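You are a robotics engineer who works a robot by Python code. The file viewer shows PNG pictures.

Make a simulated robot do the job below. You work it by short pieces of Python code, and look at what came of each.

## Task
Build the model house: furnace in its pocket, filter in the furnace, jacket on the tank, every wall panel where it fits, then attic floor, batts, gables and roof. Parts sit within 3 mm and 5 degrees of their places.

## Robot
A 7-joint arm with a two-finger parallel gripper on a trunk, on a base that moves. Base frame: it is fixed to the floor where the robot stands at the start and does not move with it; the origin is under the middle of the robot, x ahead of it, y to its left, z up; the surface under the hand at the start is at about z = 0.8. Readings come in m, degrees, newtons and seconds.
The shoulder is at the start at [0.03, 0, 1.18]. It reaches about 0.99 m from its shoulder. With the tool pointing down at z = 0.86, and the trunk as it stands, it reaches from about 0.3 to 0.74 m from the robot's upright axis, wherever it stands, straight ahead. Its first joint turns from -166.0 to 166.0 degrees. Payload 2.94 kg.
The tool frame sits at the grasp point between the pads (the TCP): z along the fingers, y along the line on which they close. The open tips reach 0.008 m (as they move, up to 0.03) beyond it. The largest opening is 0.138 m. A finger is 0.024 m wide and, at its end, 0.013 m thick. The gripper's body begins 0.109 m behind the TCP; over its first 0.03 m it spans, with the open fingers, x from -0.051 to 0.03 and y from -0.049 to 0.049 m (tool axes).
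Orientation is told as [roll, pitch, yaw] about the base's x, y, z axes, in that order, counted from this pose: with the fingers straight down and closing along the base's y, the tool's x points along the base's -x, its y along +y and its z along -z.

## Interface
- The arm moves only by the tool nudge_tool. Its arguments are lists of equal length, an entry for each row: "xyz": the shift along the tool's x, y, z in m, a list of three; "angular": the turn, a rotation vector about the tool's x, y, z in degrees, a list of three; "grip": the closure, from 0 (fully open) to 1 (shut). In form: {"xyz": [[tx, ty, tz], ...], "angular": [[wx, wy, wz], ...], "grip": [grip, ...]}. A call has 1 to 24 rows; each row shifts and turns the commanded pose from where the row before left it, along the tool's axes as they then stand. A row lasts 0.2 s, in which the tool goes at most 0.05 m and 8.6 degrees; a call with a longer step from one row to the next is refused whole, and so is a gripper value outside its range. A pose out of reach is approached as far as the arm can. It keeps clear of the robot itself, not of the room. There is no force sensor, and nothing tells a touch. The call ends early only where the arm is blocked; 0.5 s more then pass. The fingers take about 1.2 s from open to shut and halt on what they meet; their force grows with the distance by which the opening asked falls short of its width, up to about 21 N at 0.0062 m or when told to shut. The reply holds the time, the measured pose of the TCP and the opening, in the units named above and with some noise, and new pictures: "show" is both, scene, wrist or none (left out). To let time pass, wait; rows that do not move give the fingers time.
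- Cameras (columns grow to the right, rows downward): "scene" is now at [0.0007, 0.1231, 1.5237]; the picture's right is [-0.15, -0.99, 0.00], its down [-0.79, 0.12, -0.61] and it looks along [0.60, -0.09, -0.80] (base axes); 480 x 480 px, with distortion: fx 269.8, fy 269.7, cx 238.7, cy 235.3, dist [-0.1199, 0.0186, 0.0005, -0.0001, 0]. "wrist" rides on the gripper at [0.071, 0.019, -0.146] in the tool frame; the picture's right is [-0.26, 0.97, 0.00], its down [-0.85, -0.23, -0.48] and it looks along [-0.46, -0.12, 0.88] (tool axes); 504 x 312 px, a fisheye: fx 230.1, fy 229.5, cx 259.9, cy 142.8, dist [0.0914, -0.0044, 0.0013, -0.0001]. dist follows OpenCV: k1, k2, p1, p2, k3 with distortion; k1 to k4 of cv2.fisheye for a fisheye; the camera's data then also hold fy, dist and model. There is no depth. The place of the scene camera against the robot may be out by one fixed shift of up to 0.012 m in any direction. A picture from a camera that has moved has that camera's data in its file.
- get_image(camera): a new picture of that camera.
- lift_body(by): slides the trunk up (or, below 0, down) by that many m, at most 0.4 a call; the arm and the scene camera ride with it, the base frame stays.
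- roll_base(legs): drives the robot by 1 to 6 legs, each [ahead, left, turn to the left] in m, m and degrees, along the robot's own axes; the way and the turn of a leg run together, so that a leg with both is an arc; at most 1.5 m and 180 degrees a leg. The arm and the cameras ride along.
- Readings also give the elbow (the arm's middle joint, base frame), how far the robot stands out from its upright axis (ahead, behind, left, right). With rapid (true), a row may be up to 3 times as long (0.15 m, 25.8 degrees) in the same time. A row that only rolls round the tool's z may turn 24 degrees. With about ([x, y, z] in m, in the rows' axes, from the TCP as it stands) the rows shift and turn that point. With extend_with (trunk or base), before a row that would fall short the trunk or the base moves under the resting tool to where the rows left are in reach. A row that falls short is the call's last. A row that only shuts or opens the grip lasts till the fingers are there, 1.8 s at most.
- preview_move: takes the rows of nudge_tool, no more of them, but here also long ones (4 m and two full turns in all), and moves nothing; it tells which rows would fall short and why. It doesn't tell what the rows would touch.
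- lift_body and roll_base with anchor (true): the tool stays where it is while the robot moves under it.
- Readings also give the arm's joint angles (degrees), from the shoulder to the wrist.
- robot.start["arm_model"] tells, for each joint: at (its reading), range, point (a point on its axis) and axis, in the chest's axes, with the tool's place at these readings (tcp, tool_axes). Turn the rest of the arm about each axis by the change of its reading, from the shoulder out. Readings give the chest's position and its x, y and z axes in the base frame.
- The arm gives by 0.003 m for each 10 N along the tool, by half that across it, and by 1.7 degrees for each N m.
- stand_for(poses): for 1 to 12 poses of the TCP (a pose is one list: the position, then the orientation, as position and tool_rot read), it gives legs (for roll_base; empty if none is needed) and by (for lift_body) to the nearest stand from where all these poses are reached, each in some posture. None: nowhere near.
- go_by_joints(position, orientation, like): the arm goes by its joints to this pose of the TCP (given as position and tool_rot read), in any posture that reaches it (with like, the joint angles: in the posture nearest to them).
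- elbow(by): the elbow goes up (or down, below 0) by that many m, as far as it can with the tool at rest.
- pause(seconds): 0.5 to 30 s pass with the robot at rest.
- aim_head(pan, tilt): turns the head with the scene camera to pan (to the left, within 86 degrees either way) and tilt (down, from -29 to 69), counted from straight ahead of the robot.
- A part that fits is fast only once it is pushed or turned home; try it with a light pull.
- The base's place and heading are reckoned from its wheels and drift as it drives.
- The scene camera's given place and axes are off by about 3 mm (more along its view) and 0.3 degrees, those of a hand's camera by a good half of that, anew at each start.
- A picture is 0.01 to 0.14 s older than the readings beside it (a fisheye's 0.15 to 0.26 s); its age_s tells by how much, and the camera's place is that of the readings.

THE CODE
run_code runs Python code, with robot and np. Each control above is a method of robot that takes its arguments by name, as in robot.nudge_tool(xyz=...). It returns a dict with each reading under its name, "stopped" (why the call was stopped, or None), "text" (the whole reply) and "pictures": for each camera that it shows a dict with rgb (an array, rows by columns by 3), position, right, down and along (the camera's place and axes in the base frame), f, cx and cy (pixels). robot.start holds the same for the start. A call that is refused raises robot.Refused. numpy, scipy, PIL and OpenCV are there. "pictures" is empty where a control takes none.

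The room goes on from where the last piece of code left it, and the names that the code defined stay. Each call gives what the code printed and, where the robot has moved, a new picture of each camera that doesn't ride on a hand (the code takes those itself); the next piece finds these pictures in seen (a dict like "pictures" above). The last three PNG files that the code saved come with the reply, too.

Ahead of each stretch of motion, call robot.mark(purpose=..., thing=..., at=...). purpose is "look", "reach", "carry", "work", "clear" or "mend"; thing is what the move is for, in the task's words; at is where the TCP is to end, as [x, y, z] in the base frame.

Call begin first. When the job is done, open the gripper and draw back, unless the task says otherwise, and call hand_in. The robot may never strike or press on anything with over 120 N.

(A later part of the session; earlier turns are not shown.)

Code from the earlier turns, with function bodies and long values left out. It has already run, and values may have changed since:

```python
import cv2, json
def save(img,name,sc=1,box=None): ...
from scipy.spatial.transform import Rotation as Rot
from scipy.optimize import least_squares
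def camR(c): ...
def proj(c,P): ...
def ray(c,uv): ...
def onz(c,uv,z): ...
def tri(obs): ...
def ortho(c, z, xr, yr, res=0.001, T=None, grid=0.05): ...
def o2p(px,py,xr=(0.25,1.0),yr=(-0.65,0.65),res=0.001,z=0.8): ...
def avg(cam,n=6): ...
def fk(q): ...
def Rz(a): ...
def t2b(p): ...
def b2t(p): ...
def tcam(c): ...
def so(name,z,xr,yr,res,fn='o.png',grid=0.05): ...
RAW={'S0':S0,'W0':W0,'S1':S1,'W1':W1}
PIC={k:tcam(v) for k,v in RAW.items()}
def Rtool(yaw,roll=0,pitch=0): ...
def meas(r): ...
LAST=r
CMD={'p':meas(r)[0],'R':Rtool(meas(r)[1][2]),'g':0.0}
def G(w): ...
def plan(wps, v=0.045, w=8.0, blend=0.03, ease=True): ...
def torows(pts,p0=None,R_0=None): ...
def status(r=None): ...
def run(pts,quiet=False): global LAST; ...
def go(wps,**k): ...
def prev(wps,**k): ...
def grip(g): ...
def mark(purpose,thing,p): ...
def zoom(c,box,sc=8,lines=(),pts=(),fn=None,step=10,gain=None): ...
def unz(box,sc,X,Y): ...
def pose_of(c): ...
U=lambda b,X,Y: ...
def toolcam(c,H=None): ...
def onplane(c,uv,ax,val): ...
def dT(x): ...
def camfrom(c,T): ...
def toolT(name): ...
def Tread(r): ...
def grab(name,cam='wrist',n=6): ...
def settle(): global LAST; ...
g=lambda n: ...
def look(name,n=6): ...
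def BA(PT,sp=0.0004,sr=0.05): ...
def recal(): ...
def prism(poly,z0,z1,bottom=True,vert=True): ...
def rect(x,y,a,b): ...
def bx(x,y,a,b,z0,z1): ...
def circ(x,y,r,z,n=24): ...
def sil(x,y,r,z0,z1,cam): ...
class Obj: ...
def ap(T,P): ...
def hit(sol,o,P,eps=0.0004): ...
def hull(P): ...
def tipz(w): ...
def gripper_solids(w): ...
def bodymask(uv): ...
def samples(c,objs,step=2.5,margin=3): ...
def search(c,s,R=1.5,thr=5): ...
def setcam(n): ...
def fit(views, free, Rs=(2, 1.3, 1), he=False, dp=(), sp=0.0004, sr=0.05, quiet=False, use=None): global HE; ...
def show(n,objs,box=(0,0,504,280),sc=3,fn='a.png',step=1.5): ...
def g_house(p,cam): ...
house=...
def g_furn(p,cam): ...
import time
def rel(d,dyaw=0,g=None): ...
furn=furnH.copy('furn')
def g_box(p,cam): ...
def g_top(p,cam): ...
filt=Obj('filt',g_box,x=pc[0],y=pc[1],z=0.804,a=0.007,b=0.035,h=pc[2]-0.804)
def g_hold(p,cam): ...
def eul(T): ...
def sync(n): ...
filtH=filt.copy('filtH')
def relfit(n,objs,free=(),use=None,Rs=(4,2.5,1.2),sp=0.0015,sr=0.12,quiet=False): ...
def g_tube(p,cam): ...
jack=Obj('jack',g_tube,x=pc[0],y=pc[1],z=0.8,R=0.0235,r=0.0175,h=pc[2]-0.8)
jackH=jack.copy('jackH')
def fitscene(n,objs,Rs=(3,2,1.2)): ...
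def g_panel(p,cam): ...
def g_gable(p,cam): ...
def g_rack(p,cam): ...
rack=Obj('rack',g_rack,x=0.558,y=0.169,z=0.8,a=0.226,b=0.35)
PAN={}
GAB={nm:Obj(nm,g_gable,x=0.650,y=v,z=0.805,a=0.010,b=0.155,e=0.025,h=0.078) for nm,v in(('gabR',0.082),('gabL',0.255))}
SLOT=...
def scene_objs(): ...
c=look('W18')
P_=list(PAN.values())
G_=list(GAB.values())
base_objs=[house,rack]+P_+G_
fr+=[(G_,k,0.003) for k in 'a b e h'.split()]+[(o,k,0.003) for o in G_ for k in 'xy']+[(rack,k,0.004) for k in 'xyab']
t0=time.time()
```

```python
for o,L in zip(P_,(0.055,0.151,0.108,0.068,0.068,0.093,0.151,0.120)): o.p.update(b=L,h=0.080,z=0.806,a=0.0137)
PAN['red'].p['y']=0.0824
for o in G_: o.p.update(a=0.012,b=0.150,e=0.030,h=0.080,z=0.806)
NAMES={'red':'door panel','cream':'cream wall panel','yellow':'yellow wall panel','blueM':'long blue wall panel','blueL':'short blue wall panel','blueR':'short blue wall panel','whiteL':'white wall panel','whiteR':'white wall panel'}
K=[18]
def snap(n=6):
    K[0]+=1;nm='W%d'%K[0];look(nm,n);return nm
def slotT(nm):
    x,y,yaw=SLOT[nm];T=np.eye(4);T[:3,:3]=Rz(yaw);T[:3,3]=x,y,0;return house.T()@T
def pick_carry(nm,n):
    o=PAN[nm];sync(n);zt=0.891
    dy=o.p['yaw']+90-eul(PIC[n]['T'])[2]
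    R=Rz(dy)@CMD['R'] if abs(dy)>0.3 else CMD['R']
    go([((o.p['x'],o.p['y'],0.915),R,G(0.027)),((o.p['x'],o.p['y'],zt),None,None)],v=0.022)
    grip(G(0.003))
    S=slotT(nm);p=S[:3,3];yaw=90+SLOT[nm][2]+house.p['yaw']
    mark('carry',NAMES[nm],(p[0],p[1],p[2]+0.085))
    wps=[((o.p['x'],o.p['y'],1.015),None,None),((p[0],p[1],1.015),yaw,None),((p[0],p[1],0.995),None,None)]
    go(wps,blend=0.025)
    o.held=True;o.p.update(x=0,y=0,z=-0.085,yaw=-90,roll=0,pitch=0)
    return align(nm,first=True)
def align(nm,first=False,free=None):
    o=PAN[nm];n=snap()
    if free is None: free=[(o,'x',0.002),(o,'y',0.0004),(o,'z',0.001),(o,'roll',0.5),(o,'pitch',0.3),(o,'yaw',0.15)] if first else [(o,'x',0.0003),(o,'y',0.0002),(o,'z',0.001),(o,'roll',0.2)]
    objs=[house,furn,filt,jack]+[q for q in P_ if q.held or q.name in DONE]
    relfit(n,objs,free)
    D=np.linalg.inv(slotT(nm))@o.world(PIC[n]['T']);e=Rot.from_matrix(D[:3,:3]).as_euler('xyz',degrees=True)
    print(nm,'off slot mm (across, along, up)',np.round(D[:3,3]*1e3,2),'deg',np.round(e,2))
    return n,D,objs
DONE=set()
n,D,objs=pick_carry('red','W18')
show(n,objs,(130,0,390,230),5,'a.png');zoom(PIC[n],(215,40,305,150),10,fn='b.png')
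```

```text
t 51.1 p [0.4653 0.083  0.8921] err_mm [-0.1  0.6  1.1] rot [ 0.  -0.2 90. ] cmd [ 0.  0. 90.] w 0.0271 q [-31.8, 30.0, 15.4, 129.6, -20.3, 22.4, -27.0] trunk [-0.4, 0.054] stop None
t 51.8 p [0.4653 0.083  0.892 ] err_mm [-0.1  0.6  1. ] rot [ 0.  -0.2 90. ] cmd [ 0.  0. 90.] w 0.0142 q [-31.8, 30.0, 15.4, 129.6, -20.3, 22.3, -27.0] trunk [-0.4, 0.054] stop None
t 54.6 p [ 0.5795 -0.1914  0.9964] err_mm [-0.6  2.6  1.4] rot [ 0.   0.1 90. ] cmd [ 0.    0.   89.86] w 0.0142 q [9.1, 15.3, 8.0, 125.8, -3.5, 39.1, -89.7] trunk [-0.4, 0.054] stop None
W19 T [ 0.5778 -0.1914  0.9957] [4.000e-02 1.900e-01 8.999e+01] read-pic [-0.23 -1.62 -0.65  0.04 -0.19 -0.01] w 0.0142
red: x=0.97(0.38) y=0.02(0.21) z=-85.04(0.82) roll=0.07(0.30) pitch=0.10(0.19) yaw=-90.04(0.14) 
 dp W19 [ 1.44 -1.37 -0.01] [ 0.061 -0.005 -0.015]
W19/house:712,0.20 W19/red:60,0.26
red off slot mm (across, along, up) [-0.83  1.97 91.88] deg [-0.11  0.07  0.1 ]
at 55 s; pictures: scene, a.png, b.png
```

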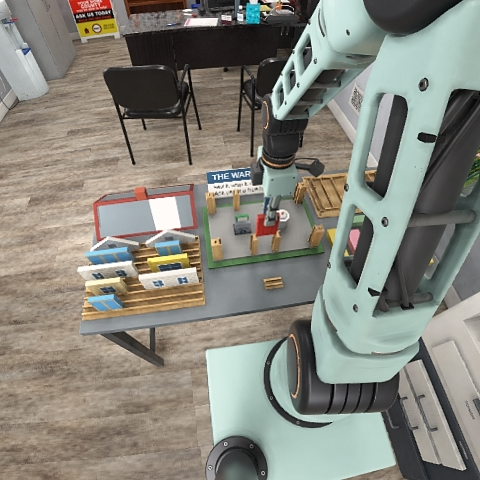

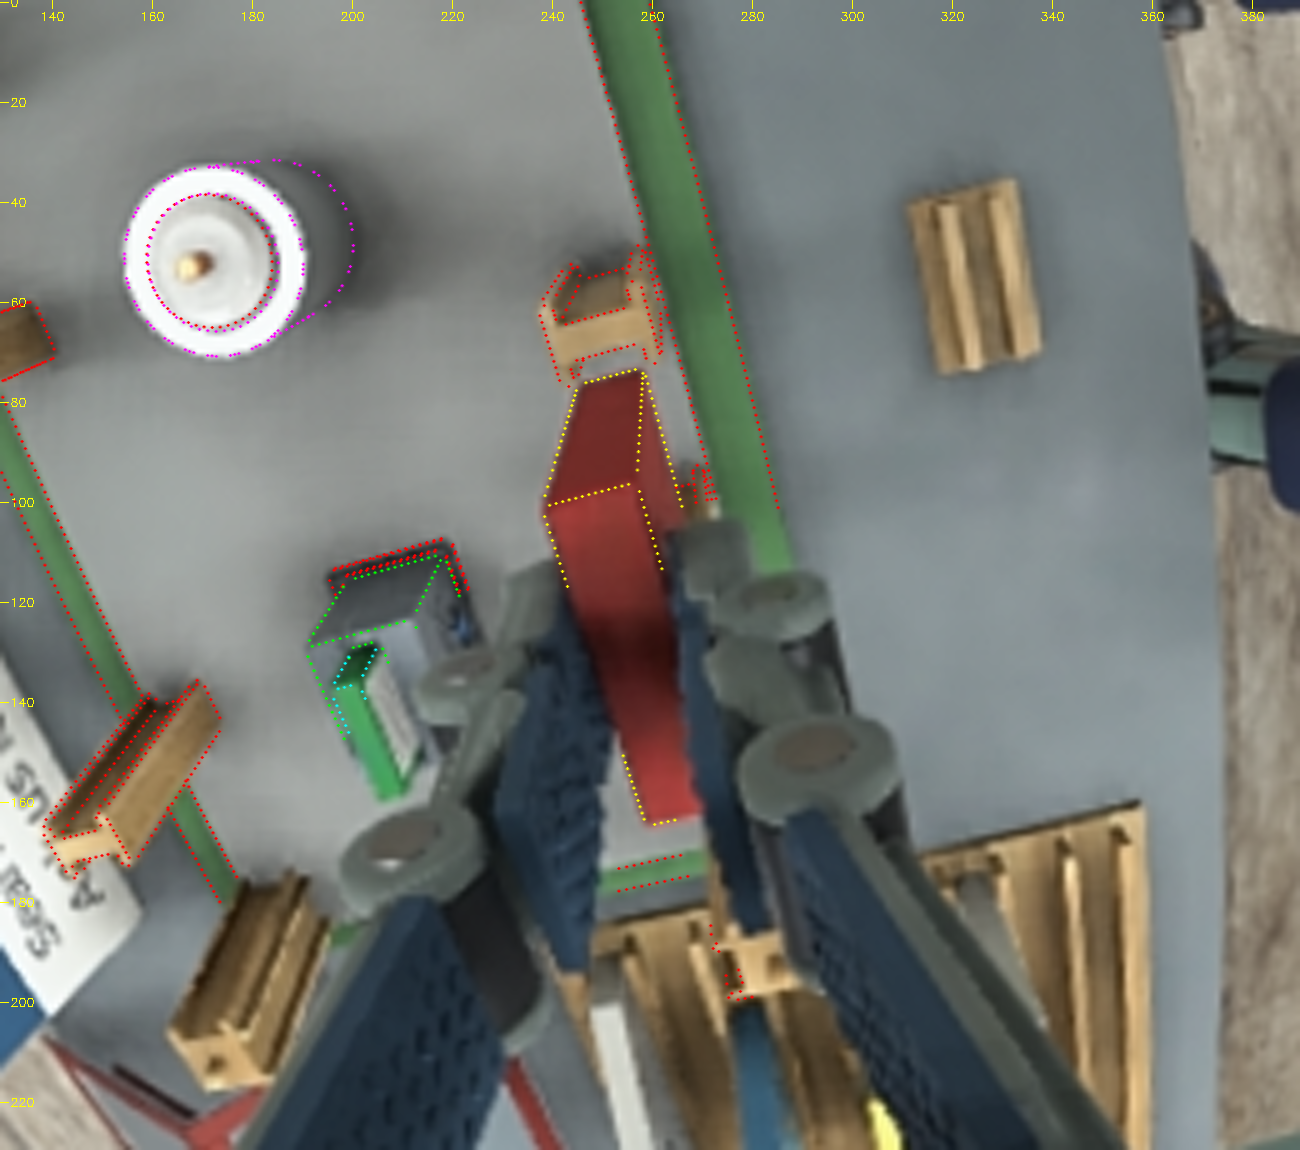

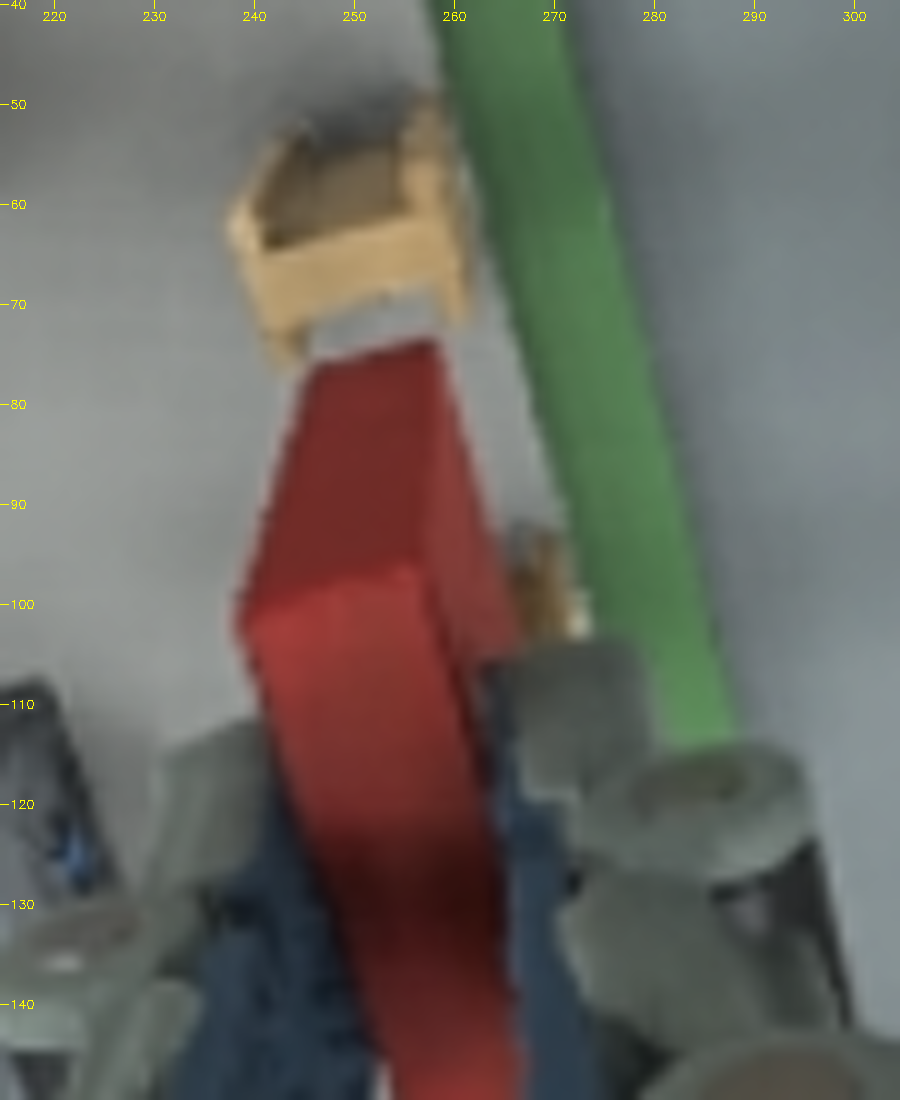

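```python
for o in P_: o.p['a']=0.014
def corr(nm,D,zto,k=1.0,v=0.006,rot=True,first=0.5):
    S=slotT(nm);d=S[:3,:3]@np.array([-k*D[0,3],-k*D[1,3],0]);dz=zto-D[2,3]
    e=Rot.from_matrix(D[:3,:3]).as_euler('xyz',degrees=True);dy=-e[2] if (rot and abs(e[2])>0.12) else 0
    go([rel(d+[0,0,dz*first],dy),rel(d+[0,0,dz],dy)],v=v,blend=0)
corr('red',D,0.082)
n,D,objs=align('red')
zoom(PIC[n],(215,40,305,150),10,fn='b.png')
```

```text
t 56.0 p [ 0.5806 -0.1947  0.9866] err_mm [-0.3  1.3  1.5] rot [ 0.  0. 90.] cmd [ 0.    0.   89.86] w 0.0142 q [9.3, 16.8, 7.8, 125.7, -3.8, 37.7, -89.9] trunk [-0.4, 0.054] stop None
W20 T [ 0.5818 -0.195   0.9865] [-4.000e-02  1.300e-01  9.011e+01] read-pic [-0.3   1.27 -0.15 -0.04 -0.03  0.11] w 0.0142
red: x=1.01(0.22) y=0.05(0.13) z=-85.18(0.65) roll=0.08(0.17) 
 dp W20 [1.17 0.38 0.66] [-0.016  0.017  0.097]
W20/house:740,0.20 W20/red:60,0.28
red off slot mm (across, along, up) [ 1.35 -1.32 81.87] deg [-0.07  0.08  0.11]
at 57 s; pictures: scene, b.png
```

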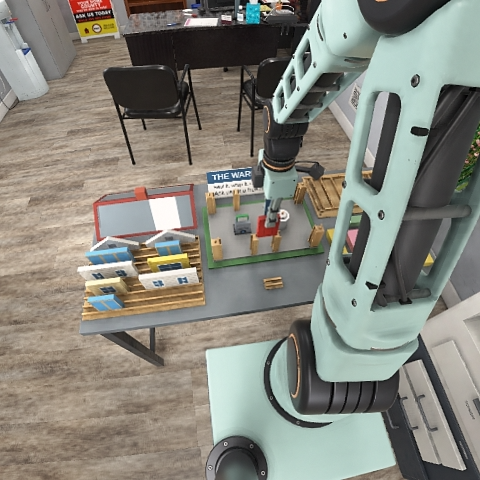

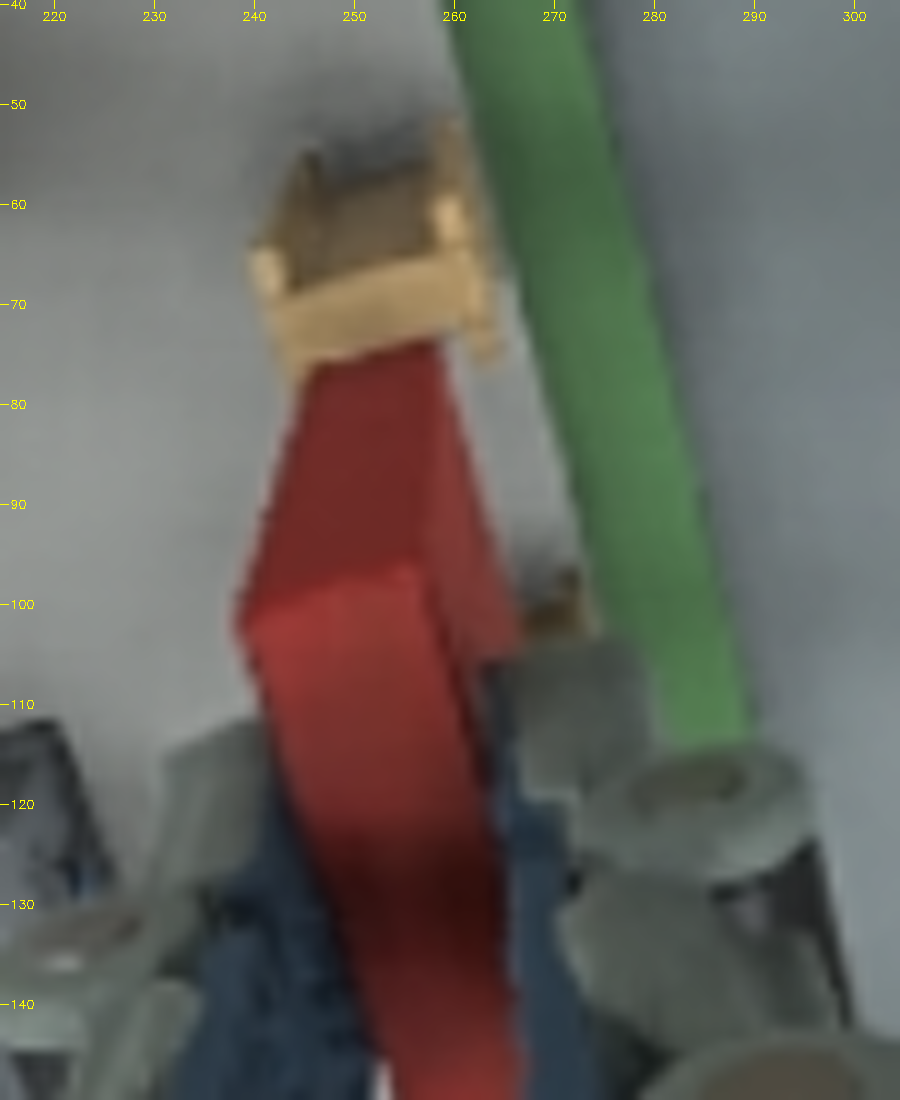

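```python
n,D,objs=align('red');status()
g=lambda n:cv2.cvtColor(PIC[n]['rgb'],cv2.COLOR_RGB2GRAY).astype(np.float32)
for b in [(145,20,205,80),(300,25,350,85),(232,45,268,72)]:
    print(cv2.findTransformECC(g('W20')[b[1]:b[3],b[0]:b[2]],g(n)[b[1]:b[3],b[0]:b[2]],np.eye(2,3,dtype=np.float32),cv2.MOTION_TRANSLATION)[1][:,2])
```

```text
W21 T [ 0.5818 -0.195   0.9865] [-3.000e-02  1.300e-01  9.011e+01] read-pic [-0.39  1.22 -0.25 -0.03 -0.13  0.11] w 0.0142
red: x=1.03(0.23) y=0.07(0.13) z=-85.27(0.65) roll=0.08(0.17) 
 dp W21 [1.09 0.45 0.55] [-0.02   0.013  0.078]
W21/house:739,0.21 W21/red:61,0.28
red off slot mm (across, along, up) [ 1.23 -1.21 81.89] deg [-0.06  0.09  0.13]
t 57.0 p [ 0.5806 -0.1946  0.9868] err_mm [-0.3  1.4  1.7] rot [ 0.  0. 90.] cmd [ 0.    0.   89.86] w 0.0142 q [9.3, 16.8, 7.8, 125.7, -3.8, 37.7, -89.9] trunk [-0.4, 0.054] stop None
[-0.08623798 -0.11357529]
[-0.09821057  0.04163543]
[-0.11703831 -0.26628754]
at 57 s; pictures: scene
```

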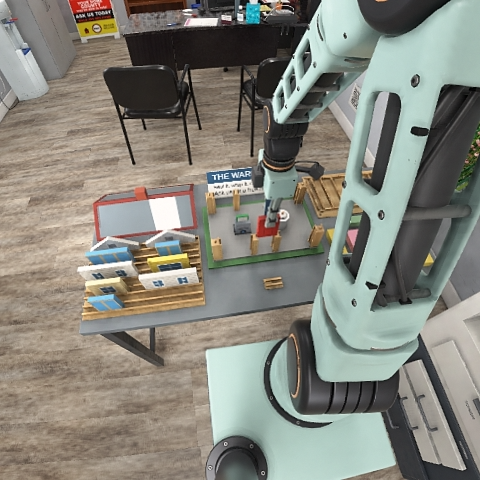

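```python
def nudge(nm,D,zto,k=1.0):
    S=slotT(nm);d=S[:3,:3]@np.array([-k*D[0,3],-k*D[1,3],0]);d[2]=zto-D[2,3];run([rel(d)[:2]+(CMD['g'],)])
nudge('red',D,0.0812)
n,D,objs=align('red')
zoom(PIC[n],(225,50,285,100),14,fn='b.png')
```

```text
t 57.5 p [ 0.5806 -0.1936  0.9865] err_mm [0.9 1.3 2.1] rot [ 0.   0.1 89.9] cmd [ 0.    0.   89.86] w 0.0142 q [9.1, 16.8, 7.8, 125.9, -3.8, 37.4, -89.6] trunk [-0.4, 0.054] stop None
W22 T [ 0.5805 -0.1927  0.9853] [6.e-02 8.e-02 9.e+01] read-pic [ 0.98  0.06 -1.22  0.06 -0.08  0.  ] w 0.0142
red: x=1.06(0.22) y=0.06(0.13) z=-85.31(0.66) roll=0.08(0.17) 
 dp W22 [ 2.28 -0.04  0.3 ] [ 0.052  0.051 -0.015]
W22/house:735,0.20 W22/red:61,0.29
red off slot mm (across, along, up) [ 4.300e-01 -1.000e-02  8.083e+01] deg [-0.05  0.11  0.12]
at 58 s; pictures: scene, b.png
```

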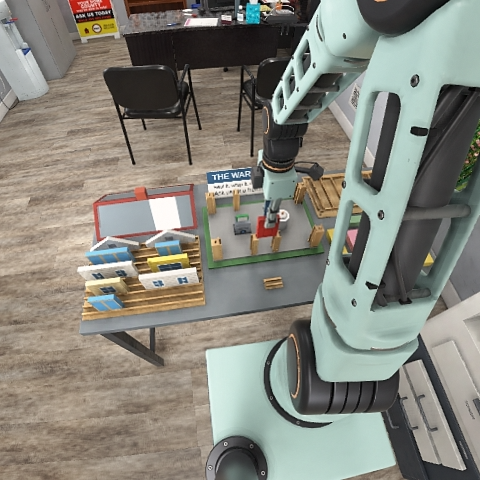

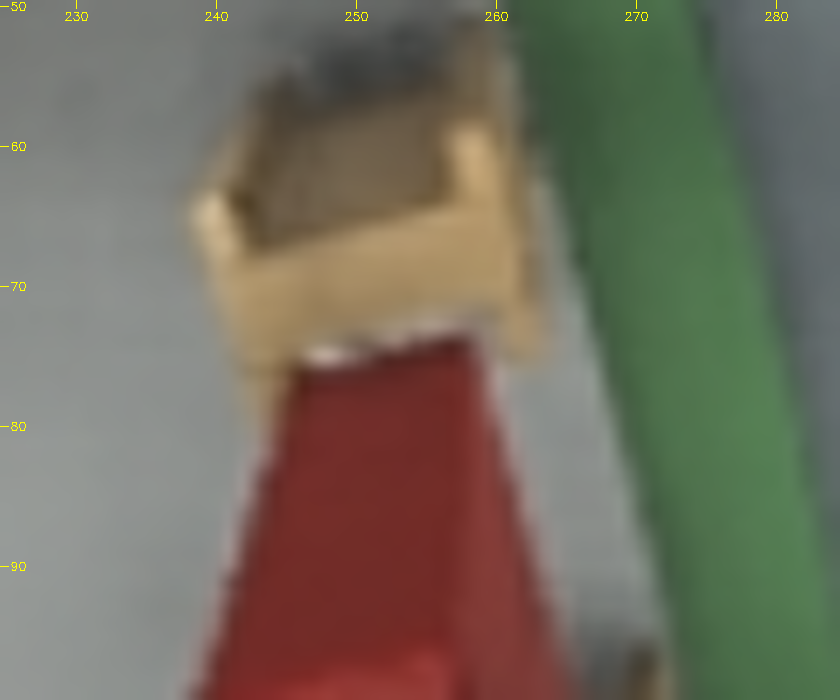

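```python
def insert(nm,D):
    o=PAN[nm];z0=o.p['z'];S=slotT(nm)
    d=S[:3,:3]@np.array([-0.6*D[0,3],-0.6*D[1,3],0]);dz=0.074-D[2,3]
    go([rel(d+[0,0,dz*0.1]),rel(d+[0,0,dz])],v=0.003,blend=0,ease=False)
    n,D,objs=align(nm,free=[(o,'x',0.0005),(o,'y',0.0002),(o,'z',0.002),(o,'roll',0.7)])
    if D[2,3]>0.0772 or abs(o.p['z']-z0)>0.0015: print('NOT IN');return False,n,D,objs
    d=S[:3,:3]@np.array([-0.5*D[0,3],-0.5*D[1,3],0]);dz=-D[2,3]-0.0003
    go([rel(d+[0,0,dz+0.006]),],v=0.02) if False else None
    pts=[(CMD['p']+d*min(1,s*3)+np.array([0,0,dz*s]),CMD['R'],CMD['g']) for s in (0.08,0.25,0.48,0.7,0.86,0.95,1.0)]
    run(pts)
    n,D,objs=align(nm,free=[(o,'x',0.0005),(o,'y',0.0002),(o,'z',0.003),(o,'roll',0.7)])
    return abs(D[2,3])<0.0018,n,D,objs
ok,n,D,objs=insert('red',D);print(ok)
show(n,objs,(130,0,390,230),5,'a.png')
```

```text
t 59.1 p [ 0.5804 -0.1927  0.9792] err_mm [1.  2.1 1.6] rot [ 0.  0. 90.] cmd [ 0.    0.   89.86] w 0.0142 q [9.1, 17.5, 7.8, 126.2, -4.0, 36.5, -89.5] trunk [-0.4, 0.054] stop None
W23 T [ 0.5798 -0.193   0.9794] [1.000e-02 1.100e-01 9.009e+01] read-pic [-0.25 -0.5   0.46  0.01 -0.11  0.09] w 0.0142
red: x=1.06(0.33) y=0.05(0.15) z=-85.46(0.91) roll=0.03(0.31) 
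 dp W23 [ 1.84 -0.15  0.3 ] [0.008 0.032 0.078]
W23/house:762,0.19 W23/red:58,0.25
red off slot mm (across, along, up) [-0.13  0.08 74.76] deg [-0.11  0.1   0.11]
t 61.2 p [ 0.5804 -0.193   0.9039] err_mm [1.  1.9 1.4] rot [ 0.  0. 90.] cmd [ 0.    0.   89.86] w 0.0142 q [7.3, 28.4, 6.0, 127.5, -7.0, 24.4, -86.7] trunk [-0.4, 0.054] stop None
W24 T [ 0.5801 -0.1928  0.9025] [8.000e-02 6.000e-02 9.008e+01] read-pic [ 0.07 -0.29 -1.4   0.08 -0.06  0.08] w 0.0142
red: x=1.13(0.46) y=0.10(0.16) z=-86.21(0.94) roll=-0.18(0.33) 
 dp W24 [ 1.52  0.03 -0.18] [0.102 0.048 0.081]
W24/house:1000,0.23 W24/red:27,0.13
red off slot mm (across, along, up) [-0.07  0.71 -2.38] deg [-0.29  0.08  0.1 ]
False
at 62 s; pictures: scene, a.png
```

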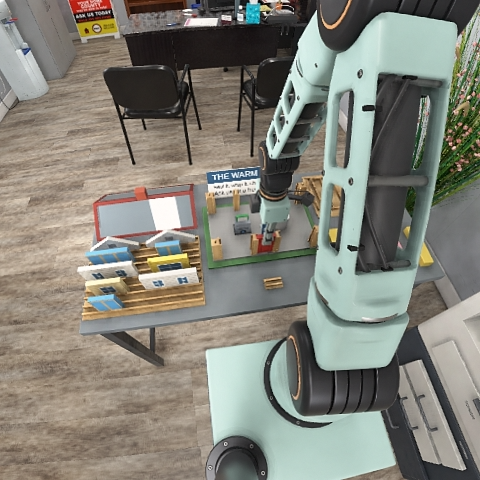

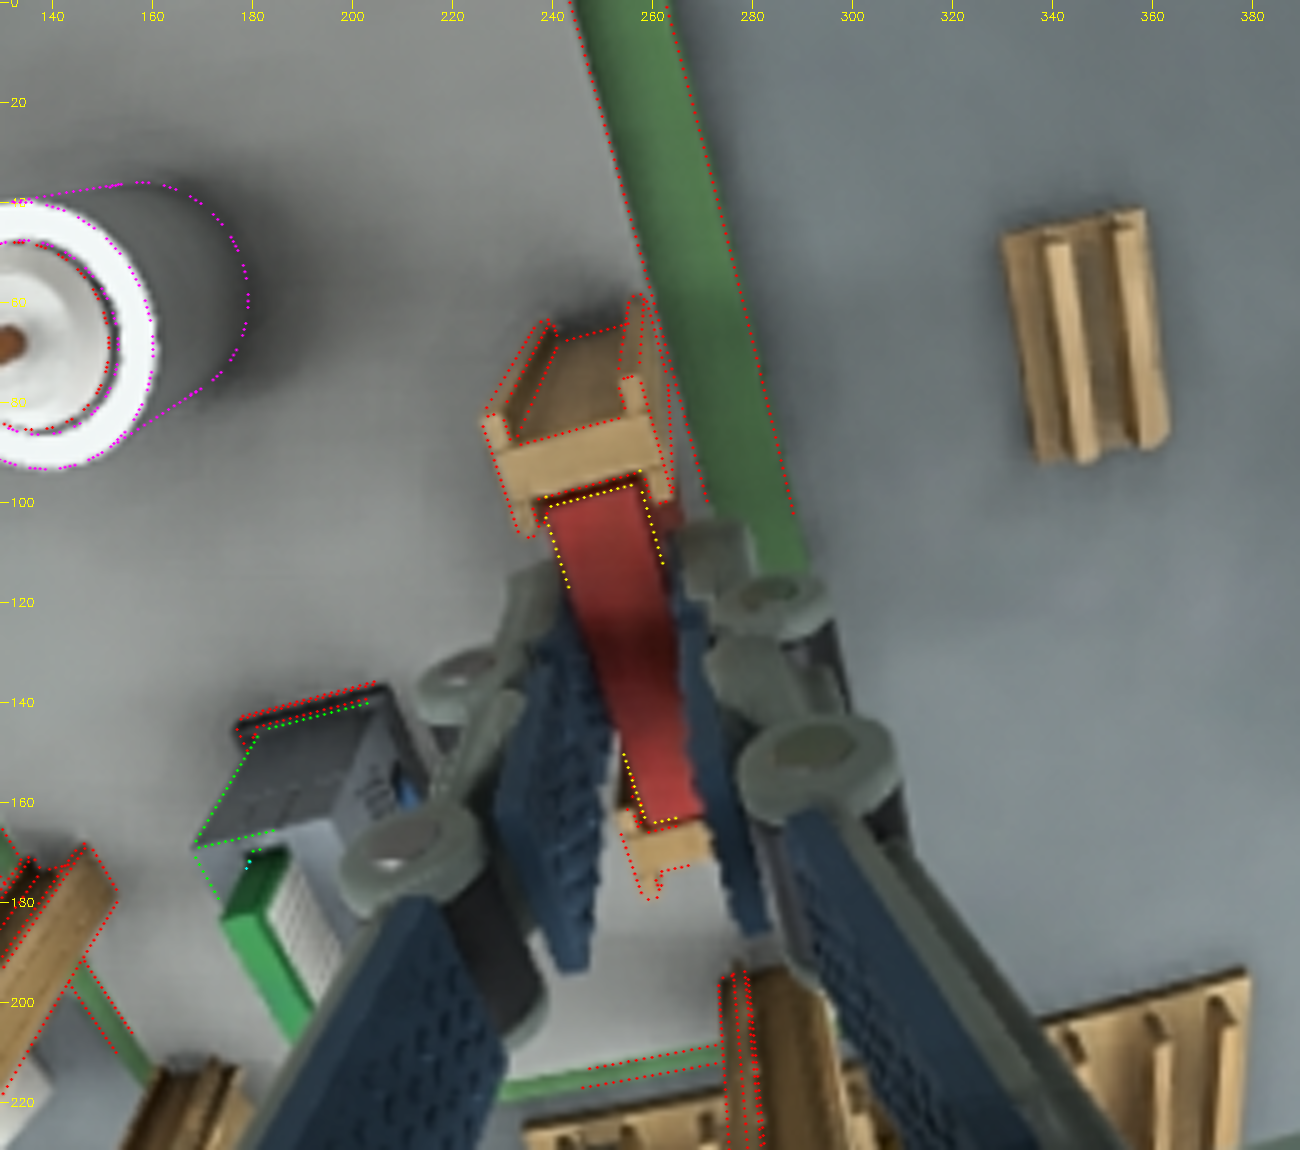

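```python
def all_objs(): return [house,furn,filt,jack,rack]+P_+G_
def release_to(nm,n,nxt):
    o=PAN[nm];W=o.world(PIC[n]['T']);o.held=False;o.setT(W);o.p.update(z=house.p['z'],roll=0,pitch=0,h=0.079);DONE.add(nm);sync(n)
    mark('clear',NAMES[nm],CMD['p']+[0,0,0.055])
    grip(G(0.028))
    if nxt is None: return
    q=PAN[nxt];mark('reach',NAMES[nxt],(q.p['x'],q.p['y'],0.891))
    up=CMD['p'].copy();up[2]=0.965
    go([(up,None,None),((q.p['x'],q.p['y'],0.965),90,None),((q.p['x'],q.p['y'],0.932),None,None)],blend=0.025)
    n=snap();objs=all_objs()
    use=[house,rack]+[a for a in P_+G_ if a.name not in DONE]
    fit({n:objs},[],dp=(n,),use=use,sp=0.002,sr=0.12,Rs=(4,2.5),quiet=True)
    fit({n:objs},[(q,'x',0.001),(q,'y',0.001),(q,'yaw',0.3)],dp=(n,),use=use,sp=0.002,sr=0.12,Rs=(1.5,1.2))
    print('hand',np.round(PIC[n]['T'][:3,3],4),np.round(eul(PIC[n]['T']),2))
    return n
def pick_carry(nm,n):
    o=PAN[nm];sync(n);zt=0.891
    dy=o.p['yaw']+90-eul(PIC[n]['T'])[2]
    R=Rz(dy)@CMD['R'] if abs(dy)>0.35 else CMD['R']
    go([((o.p['x'],o.p['y'],0.915),R,None),((o.p['x'],o.p['y'],zt),None,None)],v=0.022)
    grip(G(0.003))
    assert 0.012<LAST['width']<0.016
    S=slotT(nm);p=S[:3,3];yaw=90+SLOT[nm][2]+house.p['yaw']-0.1
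    mark('carry',NAMES[nm],(p[0],p[1],p[2]+0.085))
    wps=[((o.p['x'],o.p['y'],1.015),None,None),((p[0],p[1],1.015),yaw,None),((p[0],p[1],0.991),None,None)]
    go(wps,blend=0.022)
    o.held=True;o.p.update(x=0.0005,y=0,z=-0.085,yaw=-90,roll=0,pitch=0,h=0.0795)
    return align(nm,first=True)
n=release_to('red',n,'yellow')
show(n,all_objs(),(80,0,400,260),4,'a.png')
```

```text
t 62.2 p [ 0.5804 -0.1929  0.9039] err_mm [0.3 1.5 1.2] rot [ 0.  0. 90.] cmd [ 0.    0.   89.86] w 0.028 q [7.3, 28.4, 6.0, 127.5, -7.0, 24.4, -86.7] trunk [-0.4, 0.054] stop None
t 64.7 p [0.5575 0.0826 0.9325] err_mm [-0.3  0.5  0.5] rot [ 0.1  0.1 90. ] cmd [ 0.  0. 90.] w 0.028 q [-28.1, 30.4, 10.8, 115.6, -9.6, 34.9, -45.7] trunk [-0.4, 0.054] stop None
W25 T [0.5564 0.0817 0.9332] [6.000e-02 4.000e-02 9.005e+01] read-pic [-0.83 -1.24  0.52  0.06 -0.04  0.05] w 0.028
yellow: x=557.66(0.13) y=82.26(0.25) yaw=0.10(0.17) 
 dp W25 [ 0.74 -1.05  1.37] [ 0.065  0.138 -0.027]
W25/house:309,0.26 W25/rack:118,0.15 W25/whiteR:109,0.21 W25/yellow:126,0.33 W25/blueR:53,0.22 W25/whiteL:32,0.19 W25/blueM:61,0.34 W25/gabR:97,0.20 W25/gabL:1,0.00
hand [0.5574 0.081  0.9319] [-0.    0.18 90.08]
at 65 s; pictures: scene, a.png
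```

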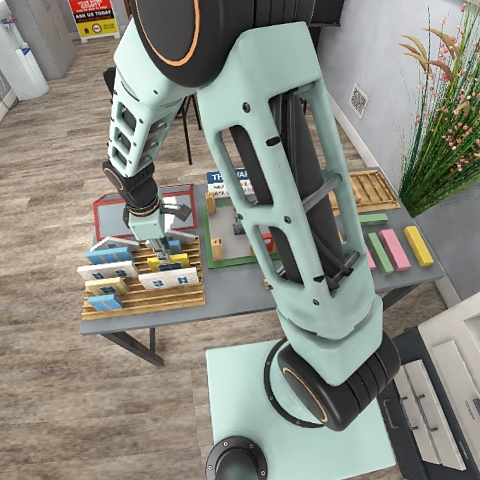

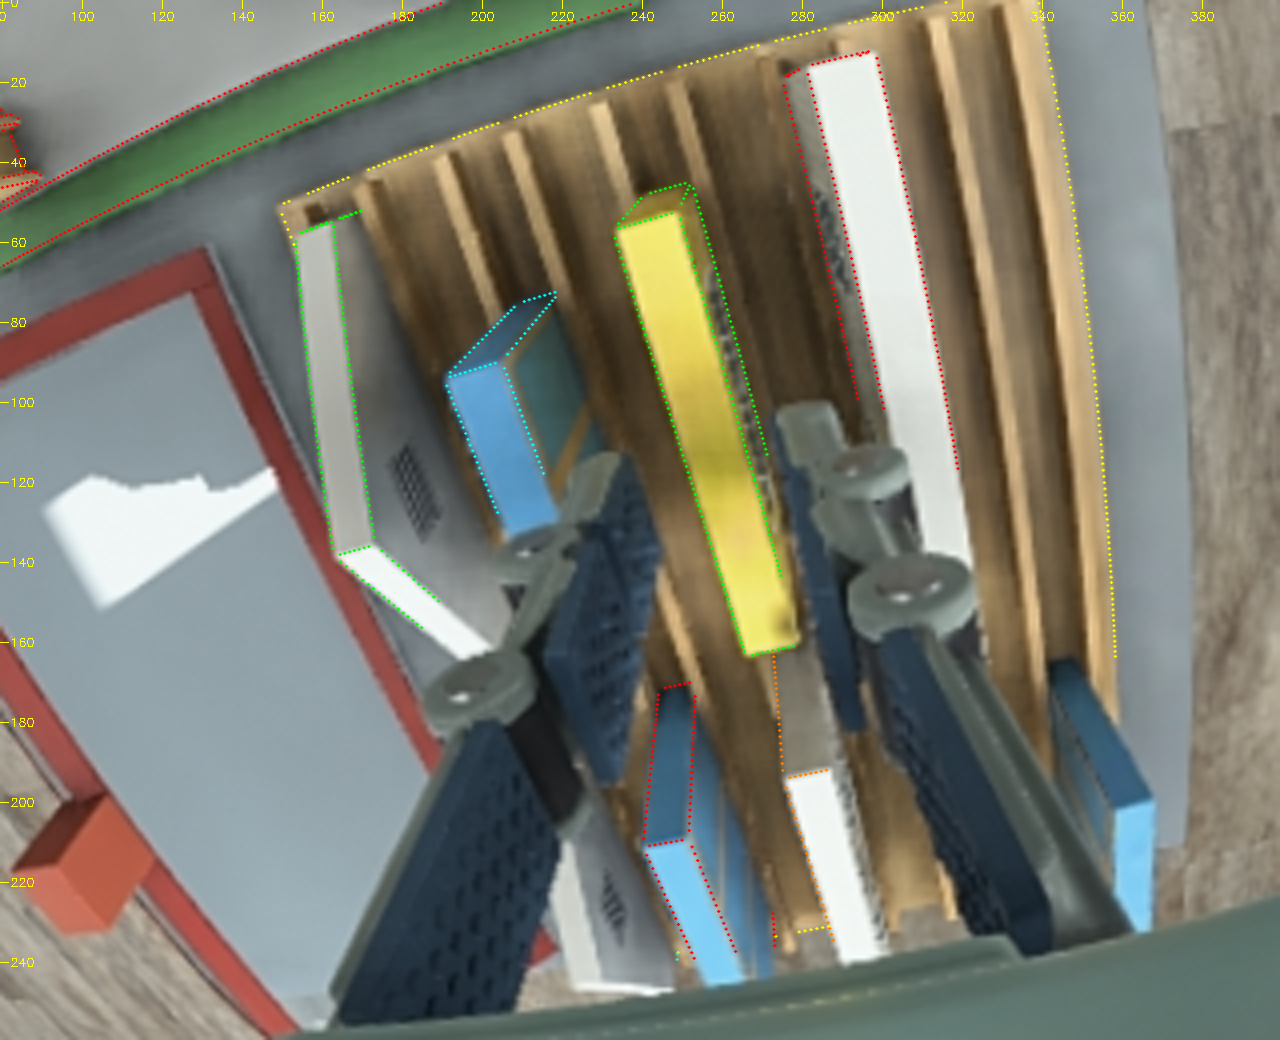

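```python
n,D,objs=pick_carry('yellow',n)
show(n,objs,(130,0,390,230),5,'a.png')
```

```text
t 66.2 p [0.5561 0.0857 0.8911] err_mm [-1.6  3.5  0.1] rot [ 0.1  0.1 90. ] cmd [ 0.  0. 90.] w 0.028 q [-29.4, 35.9, 9.4, 115.5, -11.2, 29.6, -44.2] trunk [-0.4, 0.054] stop None
t 66.9 p [0.5561 0.0844 0.8919] err_mm [-1.6  2.1  0.9] rot [ 0.1  0.1 90. ] cmd [ 0.  0. 90.] w 0.014 q [-29.4, 35.8, 9.5, 115.5, -11.2, 29.7, -44.2] trunk [-0.4, 0.054] stop None
t 70.1 p [ 0.5797 -0.2841  0.9918] err_mm [-0.2  1.4  0.8] rot [ 0.   0.1 90. ] cmd [ 0.    0.   89.76] w 0.014 q [14.4, 17.7, -1.1, 122.8, 0.4, 39.5, -106.8] trunk [-0.4, 0.054] stop None
W26 T [ 0.5803 -0.2841  0.992 ] [ 0.1   0.24 90.07] read-pic [-0.25  0.54  0.17  0.   -0.14  0.07] w 0.014
yellow: x=-0.67(0.38) y=0.02(0.23) z=-84.91(0.67) roll=0.13(0.28) pitch=-0.31(0.17) yaw=-90.02(0.11) 
 dp W26 [0.92 0.04 0.54] [ 0.011 -0.098  0.077]
W26/house:602,0.20 W26/yellow:97,0.24
yellow off slot mm (across, along, up) [ 0.25 -0.33 87.68] deg [-0.01 -0.22  0.1 ]
at 71 s; pictures: scene, a.png
```

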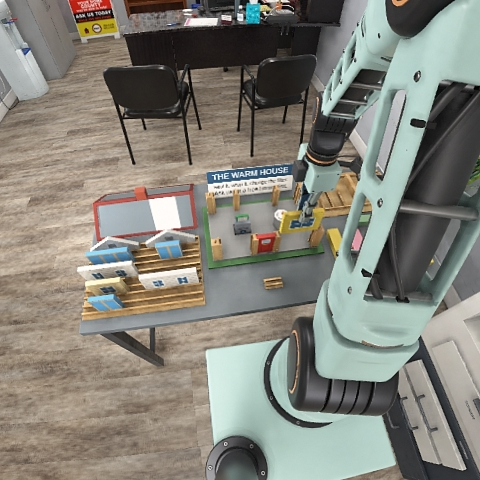

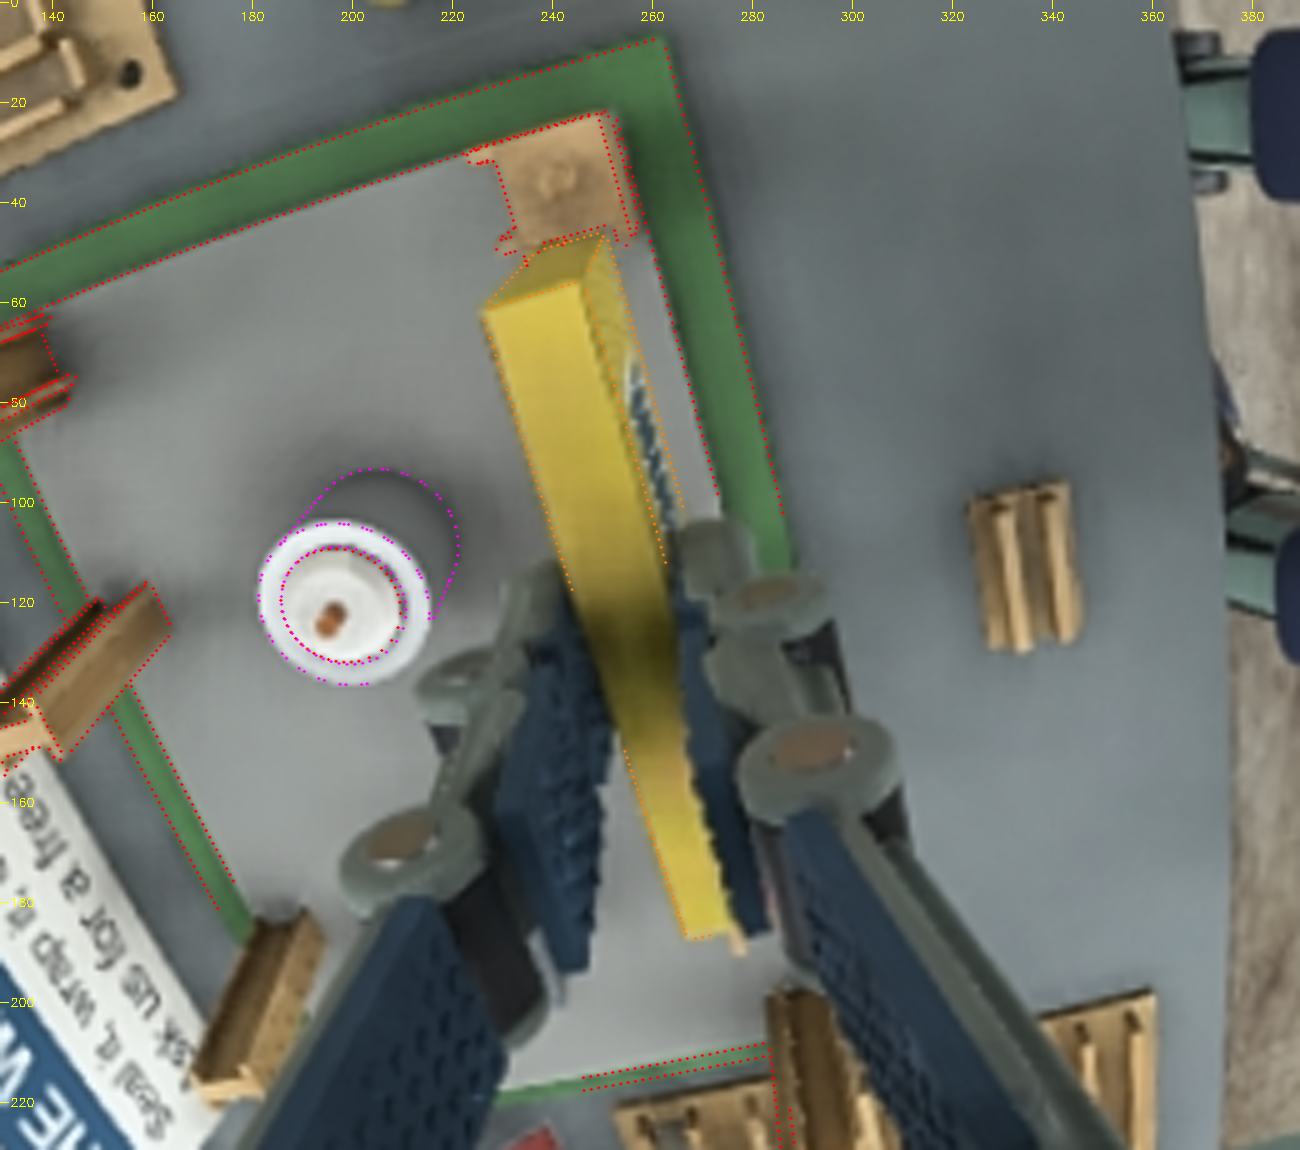

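```python
def insert(nm,D):
    o=PAN[nm];z0=o.p['z'];S=slotT(nm)
    d=S[:3,:3]@np.array([-0.6*D[0,3],-0.6*D[1,3],0]);dz=0.074-D[2,3]
    go([rel(d+[0,0,dz*0.1]),rel(d+[0,0,dz])],v=0.003,blend=0,ease=False)
    n,D,objs=align(nm,free=[(o,'x',0.0005),(o,'y',0.0002),(o,'z',0.002),(o,'roll',0.7)])
    if D[2,3]>0.0772 or abs(o.p['z']-z0)>0.0015: print('NOT IN');return False,n,D,objs
    d=S[:3,:3]@np.array([-0.5*D[0,3],-0.5*D[1,3],0]);dz=-D[2,3]
    run([(CMD['p']+d*min(1,s*3)+np.array([0,0,dz*s]),CMD['R'],CMD['g']) for s in (0.08,0.25,0.48,0.7,0.86,0.95,1.0)])
    n,D,objs=align(nm,free=[(o,'x',0.0005),(o,'y',0.0002),(o,'z',0.003),(o,'roll',0.7)])
    return -0.0035<D[2,3]<0.0018,n,D,objs
def worst(nm,D):
    yaw=np.arctan2(D[1,0],D[0,0]);return max(abs(D[0,3])+abs(yaw)*PAN[nm].p['b']/2,abs(D[1,3]))
def seat(nm,D):
    corr(nm,D,0.0815,k=0.8,v=0.004,first=0.4)
    n,D,objs=align(nm)
    for i in range(2):
        if worst(nm,D)<0.00075: break
        S=slotT(nm);d=S[:3,:3]@np.array([-0.85*D[0,3],-0.85*D[1,3],0]);d[2]=0.0812-D[2,3];yaw=np.degrees(np.arctan2(D[1,0],D[0,0]))
        run([rel(d,-yaw*0.8 if abs(yaw)>0.15 else 0,CMD['g'])]);n,D,objs=align(nm)
    if worst(nm,D)>0.0009: print('not aligned');return False,n,D,objs
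    return insert(nm,D)
ok,n,D,objs=seat('yellow',D);print(ok)
show(n,objs,(130,0,390,230),5,'a.png')
```

```text
t 71.7 p [ 0.5788 -0.2836  0.986 ] err_mm [-0.8  1.8  1.2] rot [ 0.1  0.1 90. ] cmd [ 0.    0.   89.76] w 0.014 q [14.4, 18.4, -1.0, 123.2, 0.4, 38.5, -106.8] trunk [-0.4, 0.054] stop None
W27 T [ 0.5793 -0.2841  0.9852] [ 0.11  0.16 90.09] read-pic [-0.56  0.14 -1.34  0.01 -0.06  0.09] w 0.014
yellow: x=-0.69(0.21) y=0.05(0.11) z=-84.93(0.59) roll=0.15(0.15) 
 dp W27 [ 0.75 -0.16  0.08] [ 0.029 -0.074  0.113]
W27/house:621,0.19 W27/yellow:96,0.23
yellow off slot mm (across, along, up) [-0.5  -0.13 81.31] deg [ 0.06 -0.23  0.09]
t 73.0 p [ 0.5797 -0.2831  0.9787] err_mm [-0.3  2.1  1.2] rot [ 0.1  0.1 90. ] cmd [ 0.    0.   89.76] w 0.014 q [14.5, 19.2, -1.0, 123.3, 0.4, 37.5, -106.8] trunk [-0.4, 0.054] stop None
W28 T [ 0.5809 -0.285   0.9797] [ 0.14  0.21 90.04] read-pic [-1.95  1.39  0.78  0.04 -0.11  0.04] w 0.014
yellow: x=-0.86(0.35) y=0.08(0.12) z=-84.71(0.69) roll=0.09(0.28) 
 dp W28 [-0.04  0.93  1.04] [ 0.033 -0.114  0.08 ]
W28/house:632,0.18 W28/yellow:98,0.21
yellow off slot mm (across, along, up) [-0.14 -0.39 75.1 ] deg [-0.01 -0.2   0.08]
t 75.2 p [ 0.5798 -0.2838  0.9056] err_mm [-0.2  1.3  3.2] rot [ 0.1  0.1 90. ] cmd [ 0.    0.   89.76] w 0.014 q [15.0, 29.6, -0.4, 124.4, 0.2, 26.1, -106.6] trunk [-0.4, 0.054] stop None
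W29 T [ 0.5816 -0.2844  0.9032] [ 0.17  0.17 90.01] read-pic [-0.63  1.86 -2.36  0.07 -0.07  0.01] w 0.014
yellow: x=-0.69(0.43) y=0.03(0.13) z=-84.73(0.82) roll=-0.09(0.30) 
 dp W29 [ 0.87  1.   -0.26] [ 0.087 -0.09   0.029]
W29/house:748,0.23 W29/yellow:81,0.27
yellow off slot mm (across, along, up) [ 0.64 -0.49 -0.07] deg [-0.17 -0.22  0.09]
True
at 76 s; pictures: scene, a.png
```

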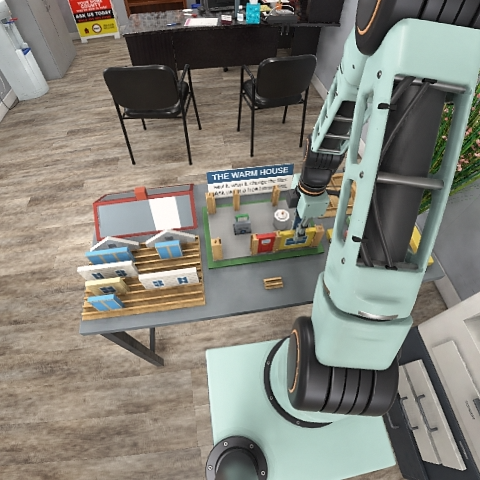

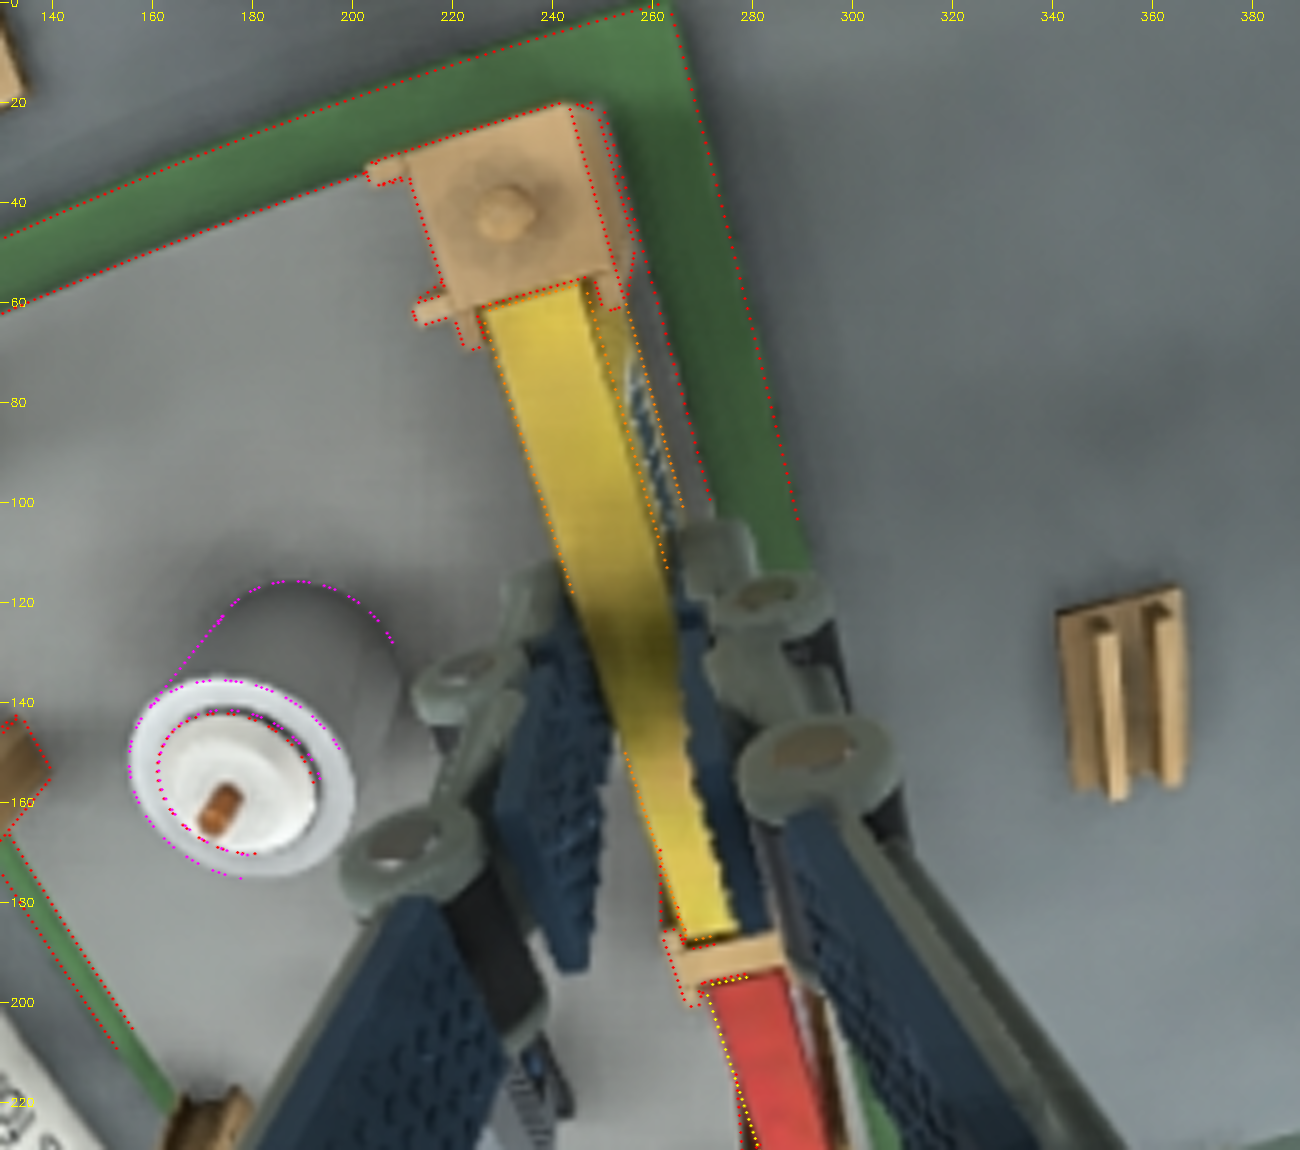

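```python
n=release_to('yellow',n,'cream')
show(n,all_objs(),(80,0,400,260),4,'a.png')
```

```text
t 76.2 p [ 0.5798 -0.2838  0.9056] err_mm [-0.9  1.5  2.1] rot [ 0.1  0.1 90. ] cmd [ 0.    0.   89.76] w 0.028 q [15.0, 29.5, -0.4, 124.4, 0.2, 26.1, -106.6] trunk [-0.4, 0.054] stop None
t 79.9 p [0.5116 0.257  0.9355] err_mm [-0.4  2.7  3.5] rot [ 0.1  0.2 90. ] cmd [ 0.  0. 90.] w 0.028 q [-50.3, 40.5, 7.2, 95.3, -6.7, 44.9, -30.5] trunk [-0.4, 0.054] stop None
W30 T [0.5106 0.2566 0.9339] [ 0.17  0.15 90.03] read-pic [-0.08 -0.74 -0.44  0.17 -0.05  0.03] w 0.028
cream: x=511.88(0.15) y=254.38(0.26) yaw=0.01(0.19) 
 dp W30 [ 1.81 -1.35  1.26] [ 0.023  0.049 -0.059]
W30/rack:61,0.13 W30/whiteR:14,0.21 W30/blueR:4,0.08 W30/blueL:64,0.43 W30/cream:118,0.35 W30/whiteL:74,0.27 W30/blueM:100,0.17 W30/gabR:65,0.10 W30/gabL:115,0.17
hand [0.512  0.2547 0.9326] [ 0.14  0.2  90.09]
at 80 s; pictures: scene, a.png
```

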